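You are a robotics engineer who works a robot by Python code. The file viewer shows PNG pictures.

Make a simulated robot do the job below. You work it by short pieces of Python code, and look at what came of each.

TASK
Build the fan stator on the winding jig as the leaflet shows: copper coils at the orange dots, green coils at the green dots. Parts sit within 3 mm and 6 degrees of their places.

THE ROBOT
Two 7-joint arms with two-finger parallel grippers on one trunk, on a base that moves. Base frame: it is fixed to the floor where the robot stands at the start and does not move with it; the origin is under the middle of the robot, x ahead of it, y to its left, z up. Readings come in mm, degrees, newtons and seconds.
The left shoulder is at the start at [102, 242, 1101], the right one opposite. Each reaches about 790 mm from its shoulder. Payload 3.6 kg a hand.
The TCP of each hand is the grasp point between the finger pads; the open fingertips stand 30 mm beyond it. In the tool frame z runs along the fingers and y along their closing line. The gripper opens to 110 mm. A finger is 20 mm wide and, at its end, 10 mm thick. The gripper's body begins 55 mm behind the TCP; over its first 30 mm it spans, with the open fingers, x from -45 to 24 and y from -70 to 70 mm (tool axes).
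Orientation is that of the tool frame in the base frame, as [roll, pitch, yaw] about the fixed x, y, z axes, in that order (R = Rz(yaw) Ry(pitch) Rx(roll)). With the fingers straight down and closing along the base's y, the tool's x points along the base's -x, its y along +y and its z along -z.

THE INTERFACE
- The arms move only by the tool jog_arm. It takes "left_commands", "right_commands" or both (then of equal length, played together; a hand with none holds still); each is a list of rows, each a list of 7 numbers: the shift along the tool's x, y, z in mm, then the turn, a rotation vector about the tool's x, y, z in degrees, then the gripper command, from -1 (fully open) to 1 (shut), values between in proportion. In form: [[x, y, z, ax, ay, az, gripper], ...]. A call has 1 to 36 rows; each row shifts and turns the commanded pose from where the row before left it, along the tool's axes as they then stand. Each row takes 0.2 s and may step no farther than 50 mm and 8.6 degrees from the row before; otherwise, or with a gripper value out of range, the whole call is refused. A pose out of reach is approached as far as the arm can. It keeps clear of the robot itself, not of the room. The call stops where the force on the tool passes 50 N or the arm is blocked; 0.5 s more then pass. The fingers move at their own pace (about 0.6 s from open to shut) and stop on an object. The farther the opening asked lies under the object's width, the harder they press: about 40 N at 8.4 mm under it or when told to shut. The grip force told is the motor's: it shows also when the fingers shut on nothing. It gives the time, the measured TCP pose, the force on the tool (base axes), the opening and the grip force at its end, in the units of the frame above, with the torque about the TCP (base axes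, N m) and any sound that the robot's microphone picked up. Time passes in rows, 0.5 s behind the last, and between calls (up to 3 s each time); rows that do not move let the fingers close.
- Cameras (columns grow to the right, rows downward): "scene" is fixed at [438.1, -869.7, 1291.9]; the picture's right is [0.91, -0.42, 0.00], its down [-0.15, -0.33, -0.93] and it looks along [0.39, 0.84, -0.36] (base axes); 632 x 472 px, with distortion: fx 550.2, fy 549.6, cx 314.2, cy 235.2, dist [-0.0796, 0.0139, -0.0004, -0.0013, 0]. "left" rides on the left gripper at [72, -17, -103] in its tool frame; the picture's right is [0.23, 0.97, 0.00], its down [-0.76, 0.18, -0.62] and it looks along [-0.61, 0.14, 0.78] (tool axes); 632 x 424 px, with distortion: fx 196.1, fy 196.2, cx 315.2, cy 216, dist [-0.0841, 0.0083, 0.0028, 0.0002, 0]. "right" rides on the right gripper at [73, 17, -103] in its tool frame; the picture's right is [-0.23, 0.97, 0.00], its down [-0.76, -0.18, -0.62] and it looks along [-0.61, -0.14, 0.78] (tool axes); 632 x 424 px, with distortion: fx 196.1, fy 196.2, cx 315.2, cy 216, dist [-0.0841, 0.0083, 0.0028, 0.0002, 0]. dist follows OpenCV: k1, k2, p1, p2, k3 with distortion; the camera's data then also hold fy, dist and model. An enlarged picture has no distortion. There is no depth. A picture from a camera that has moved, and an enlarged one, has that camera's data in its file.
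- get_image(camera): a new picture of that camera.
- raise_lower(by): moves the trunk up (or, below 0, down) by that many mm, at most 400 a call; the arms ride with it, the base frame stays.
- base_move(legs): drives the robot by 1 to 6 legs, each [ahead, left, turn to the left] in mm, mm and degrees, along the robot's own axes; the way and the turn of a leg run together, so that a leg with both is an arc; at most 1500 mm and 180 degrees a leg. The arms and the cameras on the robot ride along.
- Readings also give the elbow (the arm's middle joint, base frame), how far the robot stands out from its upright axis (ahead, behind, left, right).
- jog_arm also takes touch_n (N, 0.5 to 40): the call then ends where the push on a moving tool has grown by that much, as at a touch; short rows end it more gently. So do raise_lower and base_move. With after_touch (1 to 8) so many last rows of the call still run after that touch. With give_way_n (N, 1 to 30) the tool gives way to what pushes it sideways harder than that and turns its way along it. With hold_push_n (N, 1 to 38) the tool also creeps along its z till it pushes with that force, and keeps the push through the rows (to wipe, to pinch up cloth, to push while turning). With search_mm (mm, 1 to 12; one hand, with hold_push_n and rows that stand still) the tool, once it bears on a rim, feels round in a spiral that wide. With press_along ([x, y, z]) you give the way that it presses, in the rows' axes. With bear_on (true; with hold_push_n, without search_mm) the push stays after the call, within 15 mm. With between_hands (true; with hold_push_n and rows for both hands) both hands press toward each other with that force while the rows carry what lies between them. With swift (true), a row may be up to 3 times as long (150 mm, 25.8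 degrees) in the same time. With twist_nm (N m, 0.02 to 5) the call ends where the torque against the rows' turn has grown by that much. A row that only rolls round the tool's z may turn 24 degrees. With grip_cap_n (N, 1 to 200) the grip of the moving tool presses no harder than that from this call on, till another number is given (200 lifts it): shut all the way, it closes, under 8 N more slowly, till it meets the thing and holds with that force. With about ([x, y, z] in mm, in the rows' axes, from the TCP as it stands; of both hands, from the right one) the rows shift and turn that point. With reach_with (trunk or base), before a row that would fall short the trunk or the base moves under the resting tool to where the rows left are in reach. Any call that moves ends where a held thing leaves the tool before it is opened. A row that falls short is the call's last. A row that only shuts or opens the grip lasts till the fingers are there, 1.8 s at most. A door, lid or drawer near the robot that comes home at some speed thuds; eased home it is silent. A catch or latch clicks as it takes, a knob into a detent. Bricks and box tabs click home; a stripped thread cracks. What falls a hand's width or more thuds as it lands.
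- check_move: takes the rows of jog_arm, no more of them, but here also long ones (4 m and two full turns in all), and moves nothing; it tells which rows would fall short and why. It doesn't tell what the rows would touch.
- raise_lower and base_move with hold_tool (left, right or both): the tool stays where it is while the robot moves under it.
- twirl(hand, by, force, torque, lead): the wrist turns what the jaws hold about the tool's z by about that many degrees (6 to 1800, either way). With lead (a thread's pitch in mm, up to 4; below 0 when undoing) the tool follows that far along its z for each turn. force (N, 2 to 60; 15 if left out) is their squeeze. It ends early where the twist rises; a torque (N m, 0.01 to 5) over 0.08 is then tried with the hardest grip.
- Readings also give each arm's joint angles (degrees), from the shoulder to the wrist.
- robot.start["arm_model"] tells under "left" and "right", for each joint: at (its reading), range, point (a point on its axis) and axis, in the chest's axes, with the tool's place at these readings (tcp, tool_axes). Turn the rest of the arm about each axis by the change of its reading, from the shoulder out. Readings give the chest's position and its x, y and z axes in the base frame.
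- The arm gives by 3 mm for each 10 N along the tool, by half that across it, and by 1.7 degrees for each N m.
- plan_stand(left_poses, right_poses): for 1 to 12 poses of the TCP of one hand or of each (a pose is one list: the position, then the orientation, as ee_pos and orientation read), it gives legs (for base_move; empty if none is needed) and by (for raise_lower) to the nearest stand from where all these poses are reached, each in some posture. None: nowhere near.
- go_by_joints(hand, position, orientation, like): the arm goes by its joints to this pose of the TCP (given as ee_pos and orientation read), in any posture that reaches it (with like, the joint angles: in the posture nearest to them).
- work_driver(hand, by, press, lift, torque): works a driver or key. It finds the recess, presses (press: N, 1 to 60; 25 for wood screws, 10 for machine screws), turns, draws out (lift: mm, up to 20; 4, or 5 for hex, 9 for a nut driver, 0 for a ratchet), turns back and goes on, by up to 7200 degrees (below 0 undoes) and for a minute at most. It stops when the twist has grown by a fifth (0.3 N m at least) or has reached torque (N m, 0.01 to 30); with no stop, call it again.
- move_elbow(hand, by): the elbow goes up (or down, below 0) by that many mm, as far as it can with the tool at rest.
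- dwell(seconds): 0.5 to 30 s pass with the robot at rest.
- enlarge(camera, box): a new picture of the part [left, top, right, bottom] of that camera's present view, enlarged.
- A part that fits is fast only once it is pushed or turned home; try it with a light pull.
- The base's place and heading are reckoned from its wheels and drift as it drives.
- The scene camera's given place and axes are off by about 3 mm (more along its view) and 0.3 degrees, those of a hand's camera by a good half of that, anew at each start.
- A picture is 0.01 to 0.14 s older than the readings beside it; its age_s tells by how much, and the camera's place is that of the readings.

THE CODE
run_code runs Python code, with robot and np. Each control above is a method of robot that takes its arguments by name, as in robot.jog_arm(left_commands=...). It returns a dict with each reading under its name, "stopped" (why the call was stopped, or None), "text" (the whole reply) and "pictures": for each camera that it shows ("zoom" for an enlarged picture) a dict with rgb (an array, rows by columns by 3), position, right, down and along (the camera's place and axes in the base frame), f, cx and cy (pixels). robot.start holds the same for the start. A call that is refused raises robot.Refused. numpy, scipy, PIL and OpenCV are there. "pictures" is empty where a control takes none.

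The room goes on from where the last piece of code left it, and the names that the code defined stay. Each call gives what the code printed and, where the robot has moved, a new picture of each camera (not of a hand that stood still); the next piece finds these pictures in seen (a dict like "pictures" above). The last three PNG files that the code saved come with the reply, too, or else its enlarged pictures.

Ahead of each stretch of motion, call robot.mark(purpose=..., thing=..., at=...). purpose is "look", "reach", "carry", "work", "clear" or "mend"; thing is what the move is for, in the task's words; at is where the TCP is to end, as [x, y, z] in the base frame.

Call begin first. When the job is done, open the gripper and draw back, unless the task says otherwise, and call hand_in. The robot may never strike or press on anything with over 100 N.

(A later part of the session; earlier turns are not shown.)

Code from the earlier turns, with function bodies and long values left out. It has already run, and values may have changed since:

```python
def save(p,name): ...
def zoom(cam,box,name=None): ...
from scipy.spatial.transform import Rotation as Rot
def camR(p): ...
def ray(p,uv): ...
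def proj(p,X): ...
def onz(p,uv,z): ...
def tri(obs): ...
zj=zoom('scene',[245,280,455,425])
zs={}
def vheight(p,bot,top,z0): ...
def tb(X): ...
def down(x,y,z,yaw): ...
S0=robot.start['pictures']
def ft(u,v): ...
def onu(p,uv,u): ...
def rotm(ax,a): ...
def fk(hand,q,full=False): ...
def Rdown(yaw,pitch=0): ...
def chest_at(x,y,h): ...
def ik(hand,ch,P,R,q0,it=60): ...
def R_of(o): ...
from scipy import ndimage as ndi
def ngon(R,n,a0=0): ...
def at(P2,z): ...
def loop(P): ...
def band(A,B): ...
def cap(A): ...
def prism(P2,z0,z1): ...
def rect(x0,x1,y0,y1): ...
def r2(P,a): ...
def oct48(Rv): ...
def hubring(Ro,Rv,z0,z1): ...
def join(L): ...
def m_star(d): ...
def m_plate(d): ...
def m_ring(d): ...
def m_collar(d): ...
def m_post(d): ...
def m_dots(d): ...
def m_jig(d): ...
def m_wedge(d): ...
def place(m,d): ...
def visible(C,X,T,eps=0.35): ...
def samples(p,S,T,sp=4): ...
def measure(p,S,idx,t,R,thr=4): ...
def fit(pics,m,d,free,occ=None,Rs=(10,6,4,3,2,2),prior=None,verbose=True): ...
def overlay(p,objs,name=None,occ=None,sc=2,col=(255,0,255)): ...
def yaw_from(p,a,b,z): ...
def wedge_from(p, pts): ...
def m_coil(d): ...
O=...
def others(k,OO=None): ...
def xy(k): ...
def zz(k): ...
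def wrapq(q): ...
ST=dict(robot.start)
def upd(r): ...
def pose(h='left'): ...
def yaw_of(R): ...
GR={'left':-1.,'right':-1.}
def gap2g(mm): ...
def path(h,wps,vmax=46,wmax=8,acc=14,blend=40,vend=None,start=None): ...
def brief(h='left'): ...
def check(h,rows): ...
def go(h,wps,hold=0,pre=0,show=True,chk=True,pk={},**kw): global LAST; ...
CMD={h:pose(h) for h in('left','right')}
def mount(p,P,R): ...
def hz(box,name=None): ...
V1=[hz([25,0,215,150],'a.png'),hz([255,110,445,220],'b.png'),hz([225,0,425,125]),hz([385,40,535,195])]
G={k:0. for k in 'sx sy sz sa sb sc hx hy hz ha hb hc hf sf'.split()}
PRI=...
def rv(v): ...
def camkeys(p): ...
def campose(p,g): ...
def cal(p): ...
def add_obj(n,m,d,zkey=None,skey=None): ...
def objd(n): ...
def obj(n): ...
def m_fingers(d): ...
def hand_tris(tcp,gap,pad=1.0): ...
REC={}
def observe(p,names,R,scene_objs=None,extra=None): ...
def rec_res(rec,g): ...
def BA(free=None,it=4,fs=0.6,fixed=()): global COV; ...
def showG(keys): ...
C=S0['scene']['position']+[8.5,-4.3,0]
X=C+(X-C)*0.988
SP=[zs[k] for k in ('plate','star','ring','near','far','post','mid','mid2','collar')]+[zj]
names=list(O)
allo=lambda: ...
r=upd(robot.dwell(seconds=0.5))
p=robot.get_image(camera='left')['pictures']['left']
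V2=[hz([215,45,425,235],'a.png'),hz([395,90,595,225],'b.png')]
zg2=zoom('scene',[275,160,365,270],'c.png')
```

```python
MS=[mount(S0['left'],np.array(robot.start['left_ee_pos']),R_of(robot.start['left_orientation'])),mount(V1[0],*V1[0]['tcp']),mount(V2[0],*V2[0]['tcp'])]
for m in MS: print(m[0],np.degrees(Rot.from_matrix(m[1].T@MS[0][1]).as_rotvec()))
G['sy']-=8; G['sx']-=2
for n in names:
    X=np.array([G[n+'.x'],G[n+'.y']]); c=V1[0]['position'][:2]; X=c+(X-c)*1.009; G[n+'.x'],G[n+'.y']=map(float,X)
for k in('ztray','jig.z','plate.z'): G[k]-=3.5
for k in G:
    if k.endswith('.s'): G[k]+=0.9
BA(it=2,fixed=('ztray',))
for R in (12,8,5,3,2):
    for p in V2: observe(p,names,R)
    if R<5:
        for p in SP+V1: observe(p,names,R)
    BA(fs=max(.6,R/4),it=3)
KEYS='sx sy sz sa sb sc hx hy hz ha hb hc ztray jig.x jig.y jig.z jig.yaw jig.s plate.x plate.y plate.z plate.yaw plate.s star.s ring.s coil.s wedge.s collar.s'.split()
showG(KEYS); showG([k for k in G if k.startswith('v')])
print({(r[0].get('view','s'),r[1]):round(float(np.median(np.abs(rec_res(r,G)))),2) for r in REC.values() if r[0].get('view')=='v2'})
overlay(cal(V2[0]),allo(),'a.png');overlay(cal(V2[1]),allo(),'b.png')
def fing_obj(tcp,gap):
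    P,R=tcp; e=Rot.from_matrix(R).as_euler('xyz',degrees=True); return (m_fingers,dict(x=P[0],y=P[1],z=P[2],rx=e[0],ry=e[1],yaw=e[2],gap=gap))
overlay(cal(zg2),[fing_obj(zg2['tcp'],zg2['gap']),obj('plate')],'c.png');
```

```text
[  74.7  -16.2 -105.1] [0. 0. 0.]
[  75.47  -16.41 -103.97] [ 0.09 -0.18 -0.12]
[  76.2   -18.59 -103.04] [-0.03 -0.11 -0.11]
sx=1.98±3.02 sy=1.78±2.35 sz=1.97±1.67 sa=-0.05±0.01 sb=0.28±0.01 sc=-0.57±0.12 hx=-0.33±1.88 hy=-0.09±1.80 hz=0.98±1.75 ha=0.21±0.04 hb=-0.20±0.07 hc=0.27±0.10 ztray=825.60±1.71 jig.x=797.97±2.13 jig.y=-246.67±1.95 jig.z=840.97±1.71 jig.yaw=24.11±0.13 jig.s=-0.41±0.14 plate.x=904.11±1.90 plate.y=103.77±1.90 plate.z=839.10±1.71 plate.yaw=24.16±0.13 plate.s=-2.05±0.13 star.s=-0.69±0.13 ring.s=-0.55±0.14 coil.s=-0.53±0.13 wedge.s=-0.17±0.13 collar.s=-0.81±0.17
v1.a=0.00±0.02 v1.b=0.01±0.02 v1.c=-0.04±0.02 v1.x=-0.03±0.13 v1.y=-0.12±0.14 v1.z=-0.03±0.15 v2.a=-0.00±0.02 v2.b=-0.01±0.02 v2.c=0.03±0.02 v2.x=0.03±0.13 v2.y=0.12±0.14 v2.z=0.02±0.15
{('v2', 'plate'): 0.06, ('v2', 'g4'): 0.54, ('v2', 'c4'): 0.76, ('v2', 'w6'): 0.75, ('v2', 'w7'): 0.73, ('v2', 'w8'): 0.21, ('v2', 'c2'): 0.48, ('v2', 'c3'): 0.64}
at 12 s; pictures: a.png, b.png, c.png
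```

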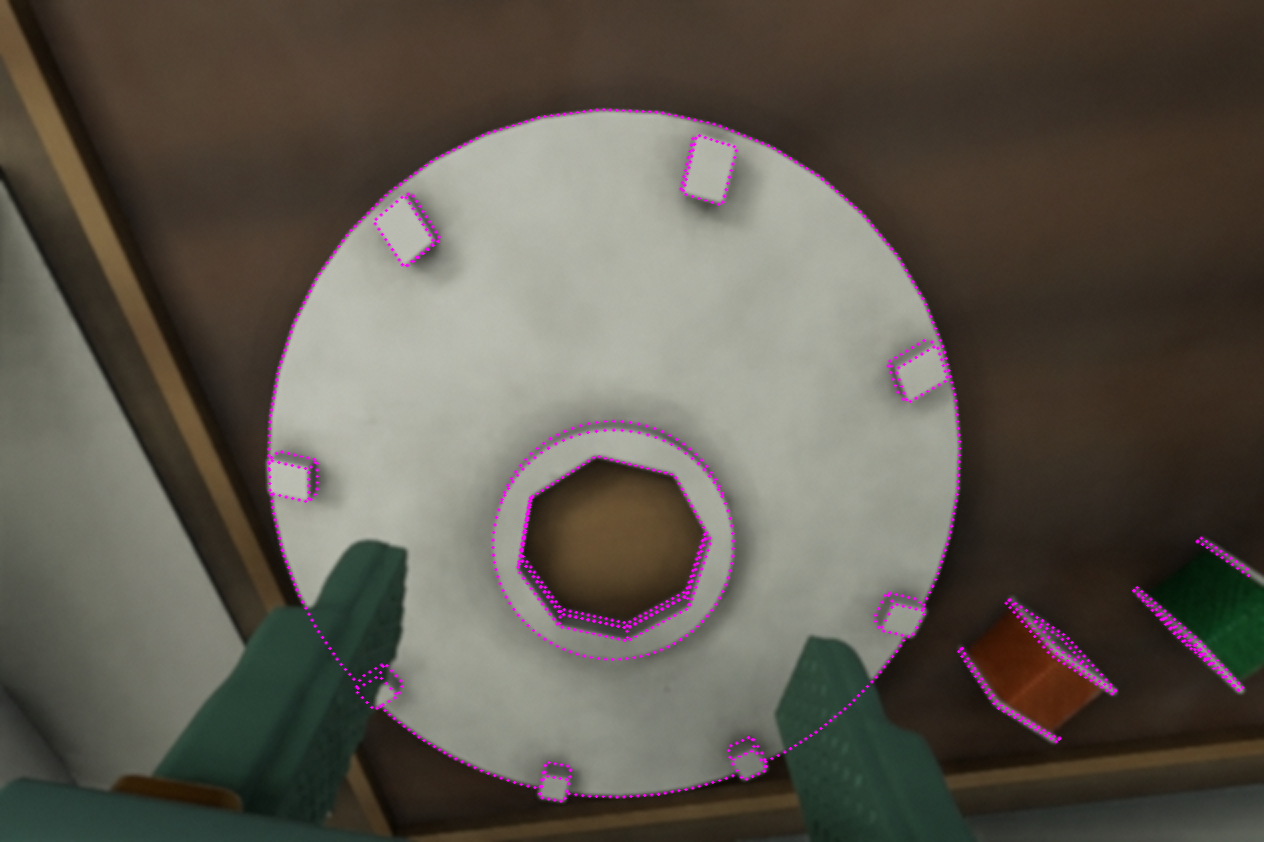

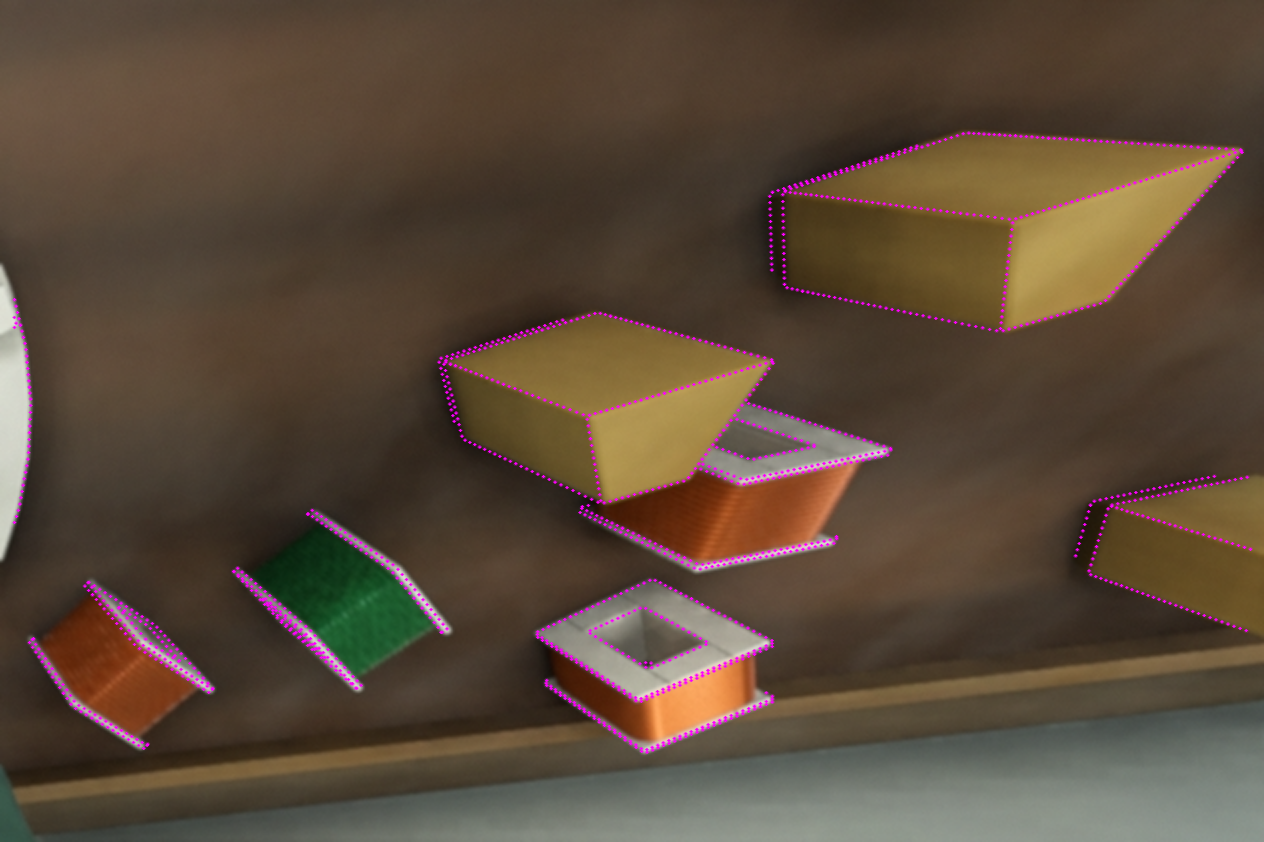

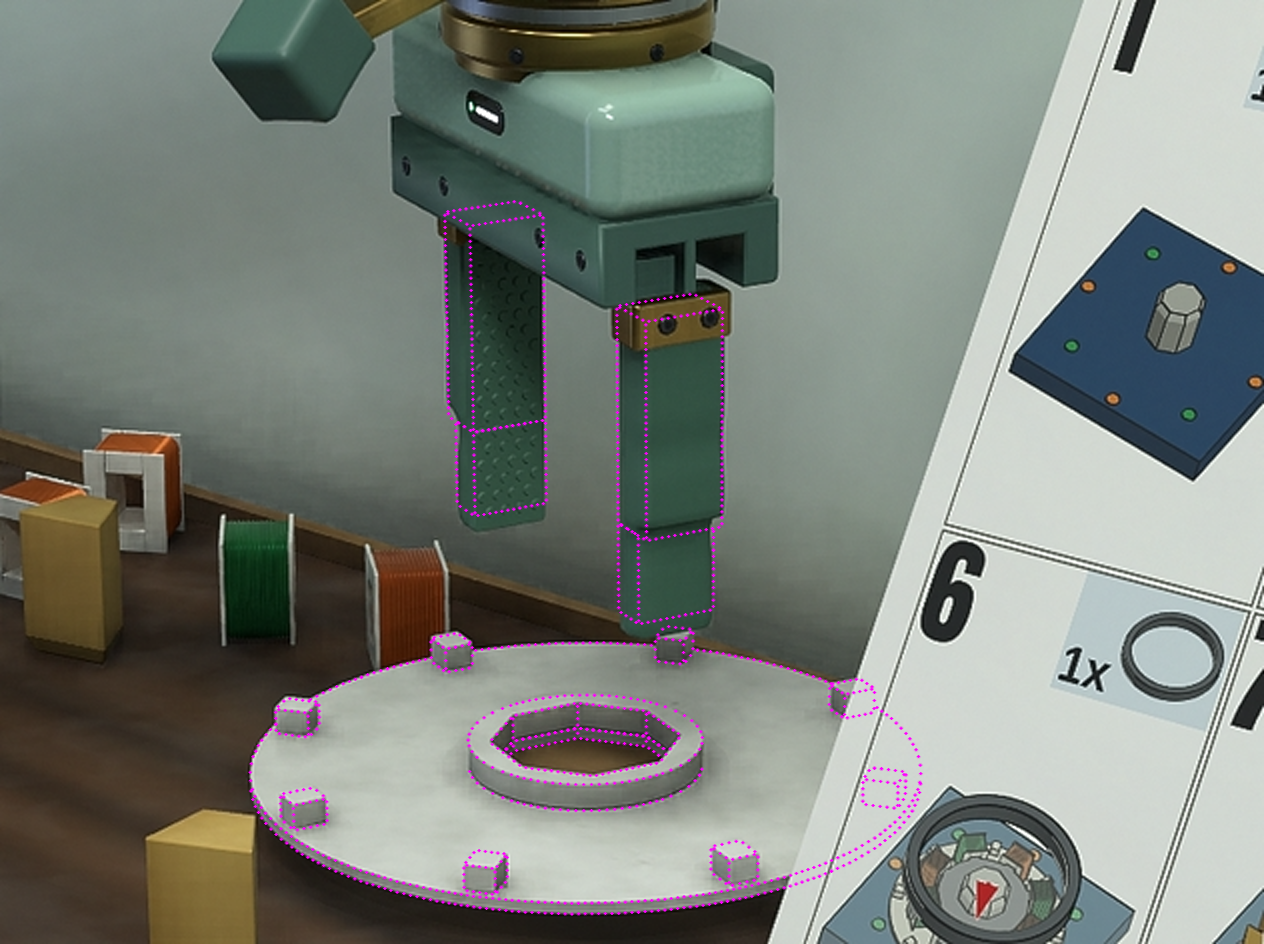

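```python
F2=[hz([200,150,290,240],'a.png'),hz([345,175,435,265],'b.png')]
for v in F2: v['view']='v2'
zg2b=zoom('scene',[290,180,350,245],'c.png'); zg2b['tcp']=pose(); zg2b['gap']=ST['left_finger_gap']
print(zg2b['f'],F2[0]['f'])
```

```text
3989.3 881.3
at 12 s; pictures: a.png, b.png, c.png
```

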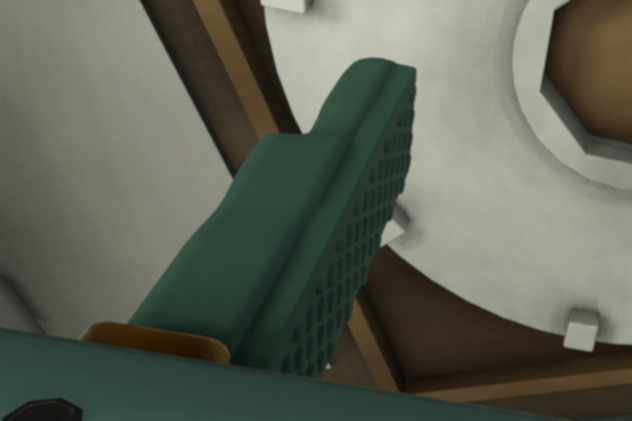

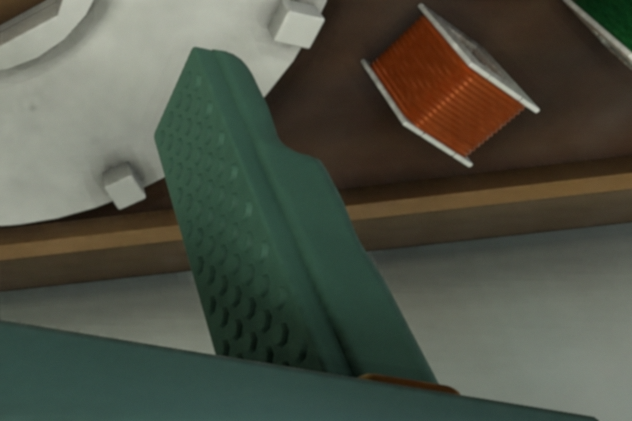

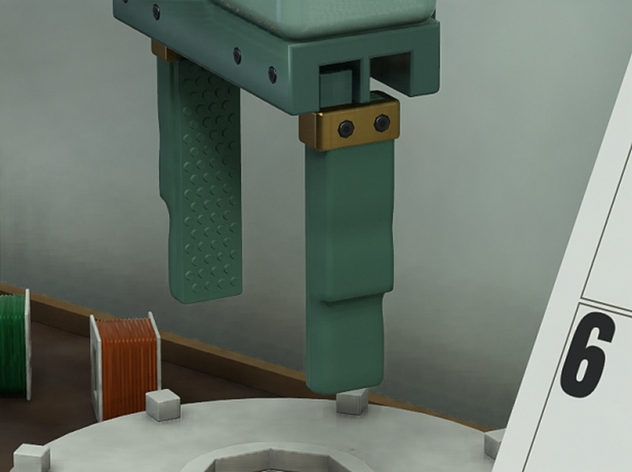

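```python
P,R=pose()
a,b,c=cal(F2[0]),cal(F2[1]),cal(zg2b)
def tl(X): return R.T@(X-P)
for o in [[(b,(194,46)),(c,(183,303))],[(b,(155,137)),(c,(242,292))]]:
    X,e=tri(o); print(tl(X),e)
def onplane(p,uv,n,X0):
    d=ray(p,uv); t=((X0-p['position'])@n)/(d@n); return p['position']+d*t[:,None]
print('pad+',[tl(x) for x in onplane(b,[(194,46),(155,137),(215,352),(318,368)],R[:,1],P+R[:,1]*38.15)])
print('pad-',[tl(x) for x in onplane(a,[(416,68),(408,178),(322,376),(272,368)],R[:,1],P-R[:,1]*38.15)])
print('cam in tool',tl(a['position']))
Sc=[hz([165,215,285,295]),hz([370,240,490,320])]
def blob(p,uv,r=25):
    im=np.asarray(p['rgb'],float).mean(2); u,v=map(int,uv); w=im[v-r:v+r+1,u-r:u+r+1]; 
    th=(np.median(np.r_[w[0],w[-1],w[:,0],w[:,-1]])+np.percentile(w,3))/2; m=ndi.binary_fill_holes(ndi.binary_closing(w<th,iterations=2)); l,n=ndi.label(m); k=np.argmax(np.bincount(l.ravel())[1:])+1
    cy,cx=ndi.center_of_mass(l==k); return np.array([u-r+cx,v-r+cy])
full=seen['left']; 
SCR=[]
for pic,uv in [(0,(186,240)),(0,(251,251)),(1,(394,272)),(1,(442,279))]:
    g=proj(Sc[pic],full['position']+100*ray(full,uv))[0]; g=blob(Sc[pic],g,32); SCR.append((Sc[pic],g)); print(g)
zc=cal(zg2)
for (p,g),uv in zip(SCR,[(290,130),(269.5,118.5),(221.5,92.5),(202.5,82.5)]):
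    X,e=tri([(cal(p),g),(zc,uv)]); print(tl(X),e)
overlay(Sc[0],[obj('plate')],'a.png',sc=1);overlay(Sc[1],[obj('plate')],'b.png',sc=1);
```

```text
[10.97 36.08 33.21] [0.19 0.19]
[-8.64 36.26 33.23] [0.21 0.21]
pad+ [array([ 8.78, 38.15, 38.23]), array([-11.26,  38.15,  37.84]), array([-11.82,  38.15, -15.98]), array([  7.66,  38.15, -35.12])]
pad- [array([ 20.67, -38.15,  13.45]), array([  3.  , -38.15,  13.42]), array([  4.36, -38.15, -31.64]), array([ 19.49, -38.15, -46.64])]
cam in tool [  75.55  -18.67 -102.24]
[126.59 132.4 ]
[464.31 182.99]
[117.3  157.21]
[354.41 192.98]
[ 24.81 -48.82 -60.59] [0.08 0.08]
[ 24.72 -28.23 -60.69] [0.15 0.15]
[ 24.76  21.86 -60.88] [0.13 0.13]
[ 25.07  42.   -61.11] [0.03 0.03]
at 12 s; pictures: a.png, b.png
```

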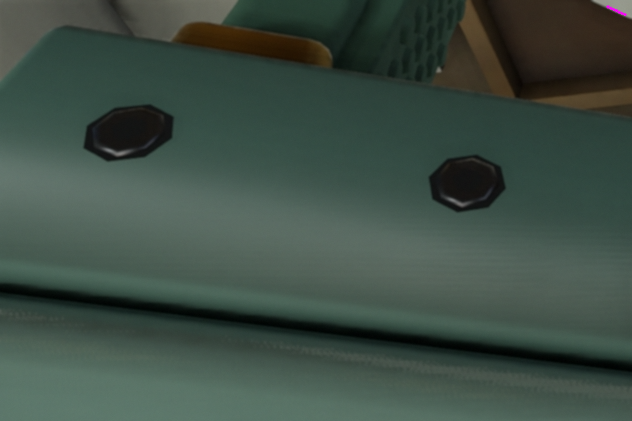

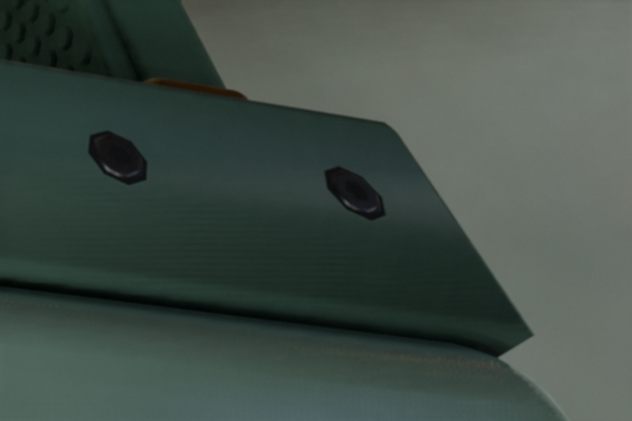

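```python
P,R=V2[0]['tcp']; q=cal(V2[0])
Rt=R@rv([-0.35,0,0]); Pt=P+R@np.array([1.15,-2.85,3.2])
HE=(Rt.T@(q['position']-Pt), camR(q)@Rt); print(HE[0])
def truetool(p):
    P,R,f=campose(p,G); Rt=R.T@HE[1]; return P-Rt@HE[0],Rt
def ang(R): 
    y=yaw_of(R); return np.r_[np.degrees(Rot.from_matrix(R@Rdown(y).T).as_rotvec())[:2],y]
LOG=[]
for v in (V1,V2):
    P,R=truetool(v[0]); print(P,ang(R),'reading',v[0]['tcp'][0]-P,ang(v[0]['tcp'][1]))
VS=[1.0,0.12]
CMD['left']=truetool(V2[0])
d=objd('plate'); print(d)
tgt=np.array([d['x'],d['y'],d['z']+d['t']+30+0.8])
robot.mark(purpose='reach',thing='end plate',at=list(tgt))
r=go('left',[dict(p=tgt+[0,0,12],yaw=181.7,r=8),dict(p=tgt,v=4)],touch_n=4)
NV=2
def newview(boxes,save=True):
    global NV
    NV+=1; V=[hz(b,'abc'[i]+'.png' if save and i<3 else None) for i,b in enumerate(boxes)]
    for v in V: v['view']='v%d'%NV
    return V
V3=newview([[165,20,465,260]])
zg3=zoom('scene',[275,185,365,275],'b.png'); zg3['tcp']=pose(); zg3['gap']=ST['left_finger_gap']
```

```text
[  74.4   -15.18 -105.53]
[ 804.72   91.92 1112.12] [   0.24    0.05 -179.76] reading [0.38 1.18 2.28] [  -0.     0.1 -179.7]
[902.56 101.9  923.61] [   0.05   -0.1  -178.  ] reading [1.04 2.9  3.19] [  -0.3    -0.11 -178.  ]
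{'Rp': 82.9984366999224, 'Rv': 23.711229117903333, 'Rh': 28.99819995521451, 't': 2.7298895774380263, 'h': 6.86698528939697, 'l0': 71.83609239565081, 'l1': 80.56089851098893, 'lw': 3.8374024239972875, 'lh': 6.554413107714759, 'la': 22.45257626552853, 'x': 904.1067226246221, 'y': 103.76549973926775, 'z': 839.104373659936, 'yaw': 24.159399699484894}
t=14.1 pos=[903.3 107.5 877.6] ori=[-179.6, 0.2, -178.3] err=[-0.81  3.73  4.97] eang=[-0.39 -0.21 -0.  ] F=[-0.8, -0.5, 0.2] T=[-0.02, 0.0, -0.03] gap=76.3 gf=0.2 q=[98.1, 46.3, -88.6, 81.8, 120.3, -105.3, 70.2] stop=None
at 14 s; pictures: scene, left, a.png, b.png
```

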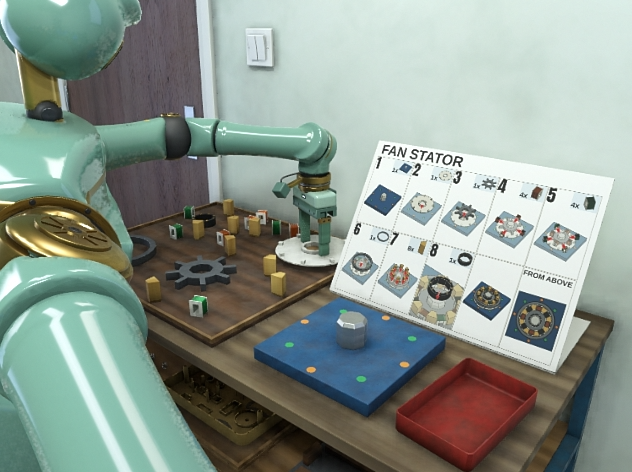

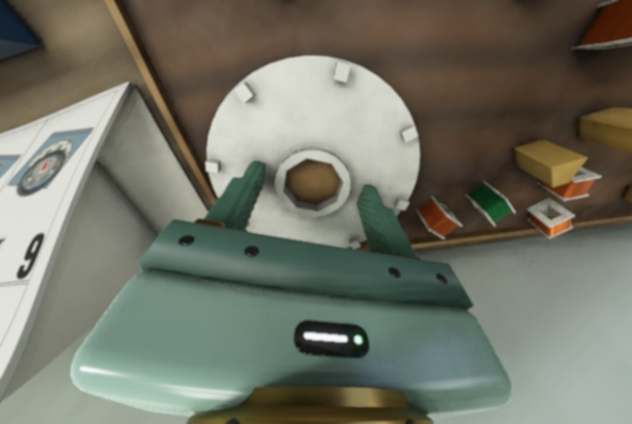

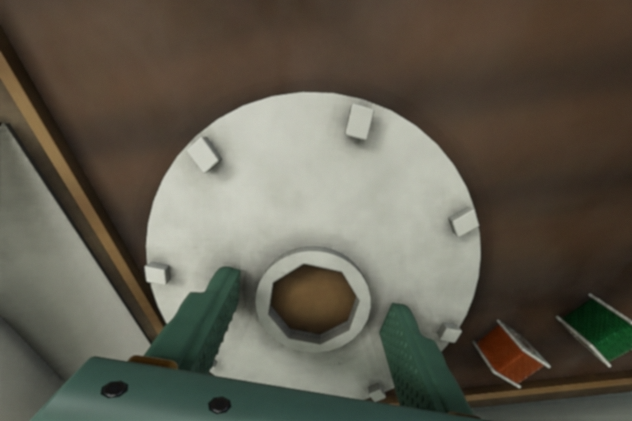

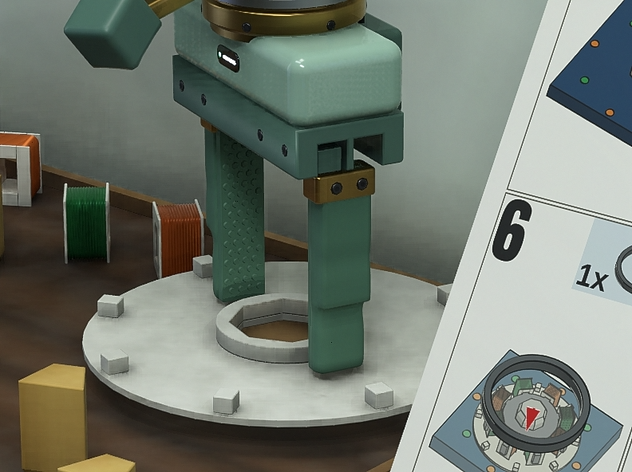

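```python
def locate(V,nms,Rs=(10,6,4,2,2),free_extra=(),occl=None,extra=None):
    vk=[V[0]['view']+'.'+k for k in 'xyzabc']
    for k in vk: G.setdefault(k,0.)
    for R in Rs:
        for p in V: observe(p,nms,R,scene_objs=occl,extra=extra)
        BA(free=set(vk)|set(free_extra),fs=max(.6,R/4),it=2)
    P,R=truetool(V[0]); 
    print(V[0]['view'],'corr',np.array([G[k] for k in vk]),'sd',np.array([COV[k] for k in vk]),'res',{r[1]:round(float(np.median(np.abs(rec_res(r,G)))),2) for r in REC.values() if r[0].get('view')==V[0]['view']})
    print('  tool',P,ang(R),'| vs cmd',P-CMD['left'][0],np.degrees(Rot.from_matrix(R@CMD['left'][1].T).as_rotvec()),'| reading-true',V[0]['tcp'][0]-P,np.degrees(Rot.from_matrix(V[0]['tcp'][1]@R.T).as_rotvec()))
    return P,R
V3.append(hz([400,110,600,245])); V3[-1]['view']=V3[0]['view']
P,R=locate(V3,names)
overlay(cal(zg3),[fing_obj((P,R),76.3),obj('plate')],'a.png');overlay(cal(V3[0]),[fing_obj((P,R),76.3),obj('plate')],'b.png');
```

```text
v3 corr [-0.06 -0.27 -0.31 -0.14 -0.03  0.01] sd [0.13 0.06 0.1  0.02 0.05 0.01] res {'plate': 0.21, 'g4': 0.95, 'c4': 0.75, 'w6': 1.55, 'w7': 0.86, 'c2': 0.67, 'c3': 0.58}
  tool [904.11 104.72 874.63] [   0.01    0.01 -178.47] | vs cmd [-0.    0.96  1.99] [ 0.01  0.01 -0.17] | reading-true [-0.81  2.78  2.97] [-0.41 -0.22  0.17]
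at 14 s; pictures: a.png, b.png
```

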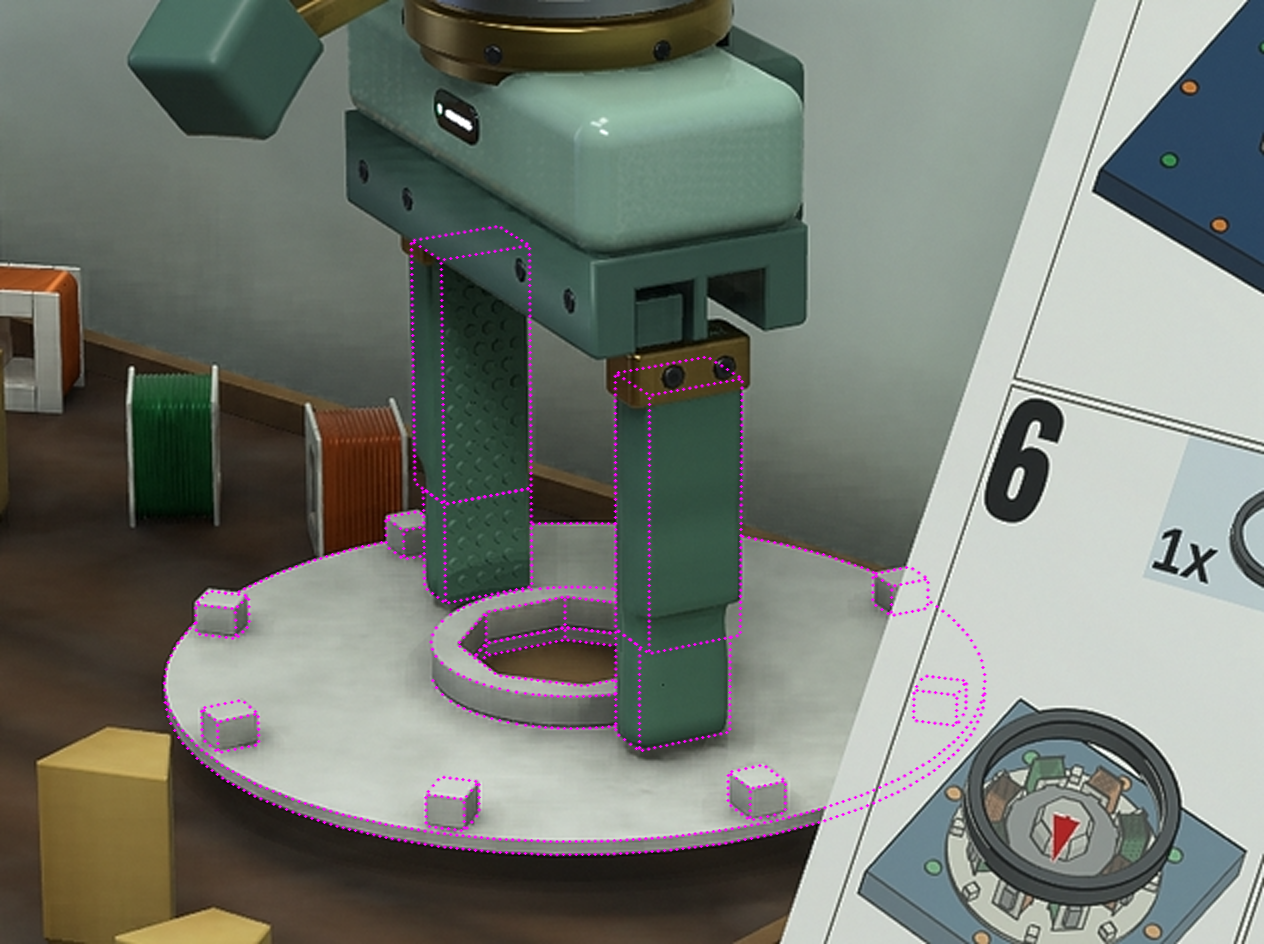

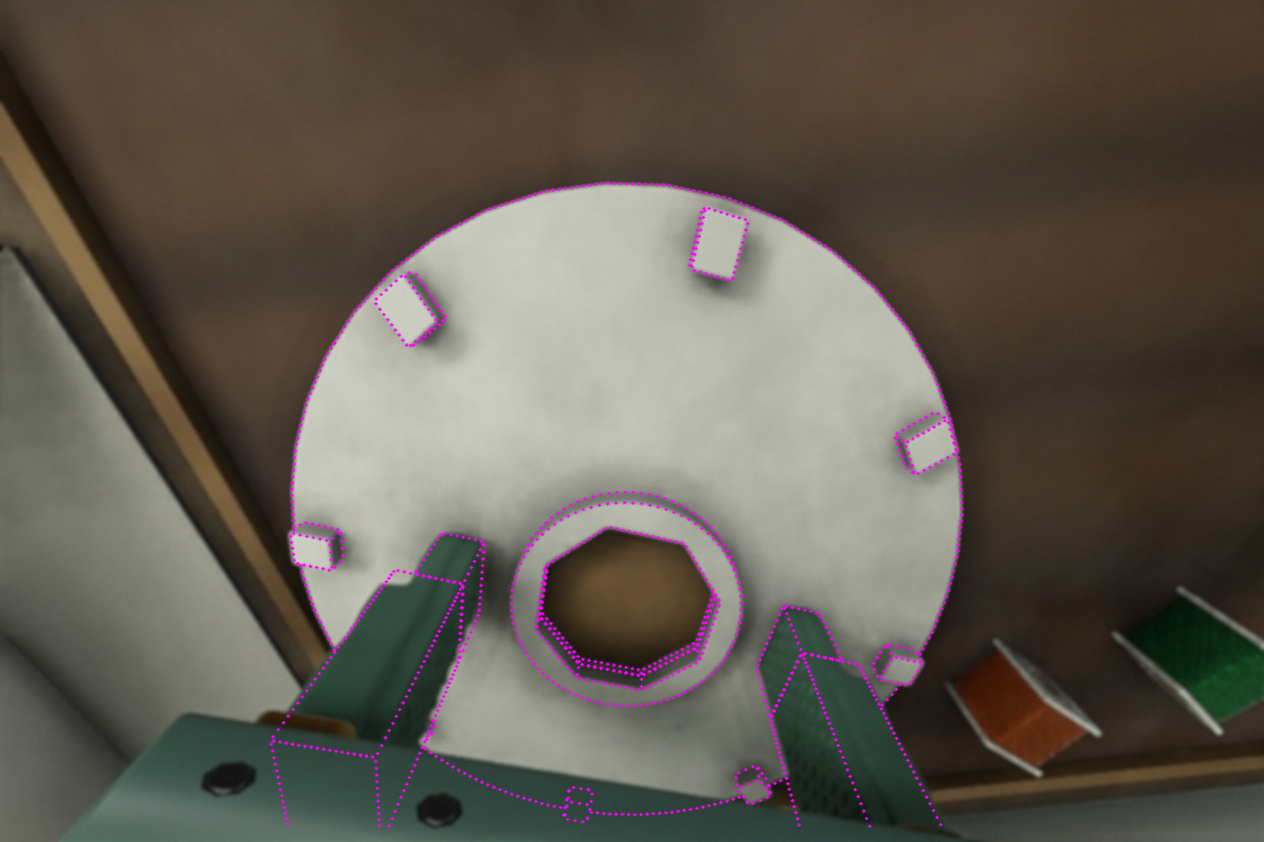

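```python
def camtool():
    p=robot.get_image(camera='left')['pictures']['left']; p['cam']='left'; return truetool(p)
def logmove(tag):
    P,R=camtool(); e=P-CMD['left'][0]; ea=np.degrees(Rot.from_matrix(R@CMD['left'][1].T).as_rotvec())
    LOG.append((tag,P,R,e,ea,list(ST['left_joint angles']))); print(tag,'true',P,ang(R),'err',e,ea); return P,R
CMD['left']=camtool(); print(CMD['left'][0])
P0_=CMD['left'][0]
rows,ps=path('left',[dict(p=P0_+[0,-1,-2],v=3)])
rows+= [[0,0,0,0,0,0,gap2g(62)],[0,0,0,0,0,0,gap2g(48)],[0,0,0,0,0,0,gap2g(45)]]
print(np.array(rows))
r=upd(robot.jog_arm(left_commands=rows)); CMD['left']=ps[-1]; GR['left']=rows[-1][6]; brief(); logmove('grasp plate');
```

```text
[904.1  105.25 874.93]
[[ 0.03 -1.01  2.   -0.   -0.   -0.   -0.38]
 [ 0.    0.    0.    0.    0.    0.   -0.13]
 [ 0.    0.    0.    0.    0.    0.    0.13]
 [ 0.    0.    0.    0.    0.    0.    0.18]]
t=15.3 pos=[905.2 106.4 876.7] ori=[-179.9, 0.0, -178.4] err=[1.1  2.15 3.77] eang=[-0.26 -0.05  0.08] F=[-0.5, 0.4, 2.3] T=[0.01, -0.06, 0.02] gap=56.7 gf=39.4 q=[98.0, 46.1, -88.7, 81.9, 119.9, -105.2, 70.3] stop=None
grasp plate true [904.86 104.15 872.47] [   0.36   -0.09 -178.53] err [ 0.76 -0.1  -0.47] [ 0.2  -0.13 -0.05]
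at 15 s; pictures: scene, left
```

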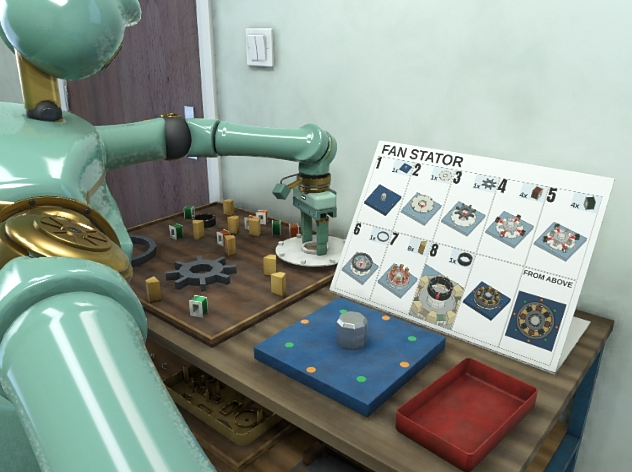

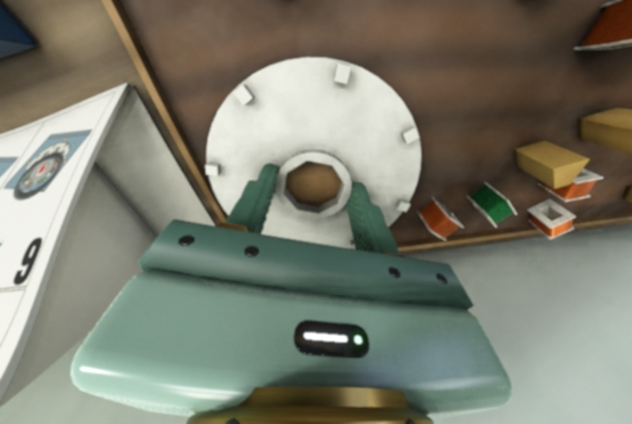

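```python
def inhand(V,m,d,free=('x','y','z','yaw','rx','ry'),Rs=(8,5,3,2,2),extra=None):
    P,R=truetool(V[0]); occ=hand_tris((P,R),V[0]['gap'])
    if extra is not None: occ=np.r_[occ,extra]
    e=fit([cal(v) for v in V],m,{'rx':0,'ry':0,**d},list(free),occ=occ,Rs=Rs)
    Ro=R_of([e['rx'],e['ry'],e['yaw']]); H=(R.T@(np.array([e['x'],e['y'],e['z']])-P),R.T@Ro)
    print('  in hand',H[0],'rot',np.degrees(Rot.from_matrix(Rdown(0)@H[1]).as_euler('xyz')))
    return H,e
def held(H,tool,d):
    P,R=tool; X=P+R@H[0]; e=Rot.from_matrix(R@H[1]).as_euler('xyz',degrees=True); return dict(d,x=X[0],y=X[1],z=X[2],rx=e[0],ry=e[1],yaw=e[2])
def tool_for(H,X,yaw):
    R=rv([0,0,yaw])@H[1].T; return np.array(X,float)-R@H[0],R
def wp(tool,**k):
    P,R=tool; a=ang(R); return dict(p=P,yaw=a[2],tilt=[a[0],a[1],0],**k)
def sync(): CMD['left']=camtool(); return CMD['left']
V=newview([[165,20,465,260]],save=False)
dpl=objd('plate'); Hpl,e=inhand(V,m_plate,dpl)
dj=objd('jig'); JX=np.array([dj['x'],dj['y'],dj['z']]); print(JX,dj['yaw'],dj['H'])
P,R=sync(); T1=tool_for(Hpl,JX+[0,0,dj['H']+9],dj['yaw']); print(T1[0],ang(T1[1]))
robot.mark(purpose='carry',thing='end plate',at=list(tool_for(Hpl,JX,dj['yaw'])[0]))
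r=go('left',[dict(p=[P[0],P[1],938],r=35,v=30),dict(p=[*ft(690,-290),940],r=110),dict(p=[*T1[0][:2],940],r=14),wp(T1,v=12)],hold=1)
logmove('plate hover');
```

```text
{'x': 905.59, 'y': 104.08, 'z': 838.71, 'yaw': 24.5, 'rx': 0.07, 'ry': -0.17, '_n': 509, '_e': 0.22}
  in hand [-0.67 -0.3  33.76] rot [  -0.22    0.06 -156.97]
[ 797.97 -246.67  840.97] 24.10602258095799 41.42092776907249
[ 797.32 -246.52  925.16] [   0.22    0.03 -178.93]
t=18.7 pos=[ 798.8 -244.6  928.9] ori=[180.0, -0.1, -178.4] err=[1.48 1.92 3.74] eang=[-0.23  0.07  0.53] F=[0.1, 0.1, -0.4] T=[0.01, -0.01, -0.01] gap=56.7 gf=39.7 q=[108.9, 3.6, -94.1, 86.1, 128.9, -104.7, 116.4] stop=None
plate hover true [ 800.03 -246.16  925.56] [   0.4     0.08 -178.45] err [2.72 0.36 0.41] [0.17 0.04 0.48]
at 19 s; pictures: scene, left, 104_zoom.png
```

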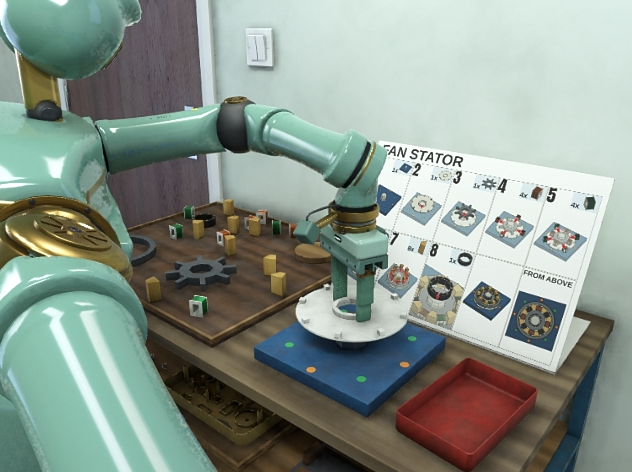

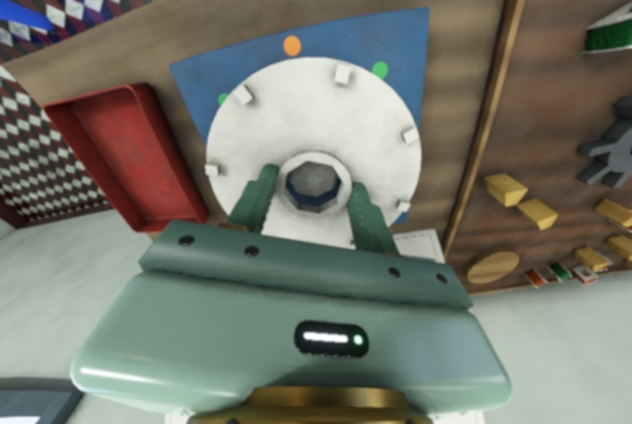

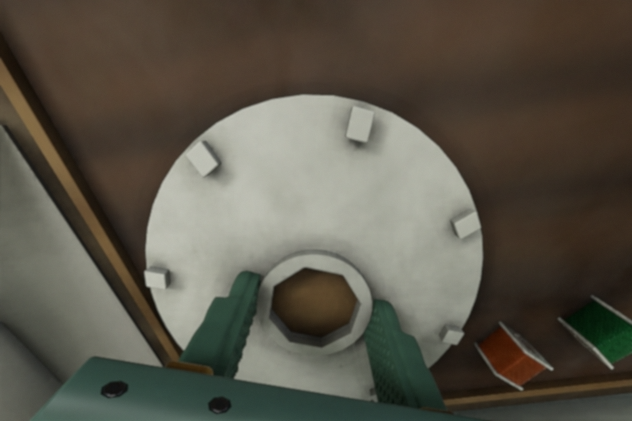

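```python
V5=newview([[160,0,450,235],[275,145,355,220],[470,80,632,290]],save=False)
T=truetool(V5[0]); ex=place(m_plate,held(Hpl,T,dpl))[1]
names.remove('plate')
P,R=locate(V5,names,extra=ex)
Hpl2,e=inhand(V5[:2],m_plate,held(Hpl,(P,R),dpl),Rs=(4,3,2))
zp=zoom('scene',[285,255,420,365]); 
e2=fit([cal(zp)],m_plate,e,['x','y','z','yaw','rx','ry'],occ=hand_tris((P,R),56.7),Rs=(6,4,2,2))
e2=fit([cal(zp)],m_plate,e,['x','y','yaw'],occ=hand_tris((P,R),56.7),Rs=(6,4,2,2))
overlay(cal(V5[0]),[(m_plate,e),obj('jig')],'a.png');overlay(cal(V5[1]),[(m_plate,e),obj('jig')],'b.png');overlay(cal(zp),[(m_plate,e),obj('jig'),fing_obj((P,R),56.7)],'c.png');
```

```text
v5 corr [-2.47  0.42  0.54 -0.12  0.05 -0.08] sd [0.16 0.04 0.09 0.01 0.04 0.01] res {'jig': 0.5, 'w2': 0.4, 'star': 0.44, 'w3': 0.8, 'w4': 0.15, 'w6': 0.25, 'w7': 0.52, 'w8': 0.22, 'g4': 0.97, 'c1': 0.96, 'c2': 0.24, 'c3': 0.5, 'c4': 0.88}
  tool [ 797.49 -246.06  926.  ] [   0.28    0.13 -178.53] | vs cmd [0.18 0.46 0.85] [0.06 0.09 0.4 ] | reading-true [1.31 1.46 2.9 ] [-0.28 -0.03  0.13]
{'x': 798.25, 'y': -246.08, 'z': 892.24, 'yaw': 24.51, 'rx': 0.14, 'ry': 0.37, '_n': 1430, '_e': 0.26}
  in hand [-0.82 -0.21 33.76] rot [  -0.17    0.37 -156.96]
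{'x': 797.17, 'y': -246.68, 'z': 893.37, 'yaw': 24.54, 'rx': 0.12, 'ry': 0.08, '_n': 761, '_e': 0.17}
{'x': 797.74, 'y': -245.33, 'yaw': 24.65, '_n': 747, '_e': 0.42}
at 19 s; pictures: a.png, b.png, c.png
```

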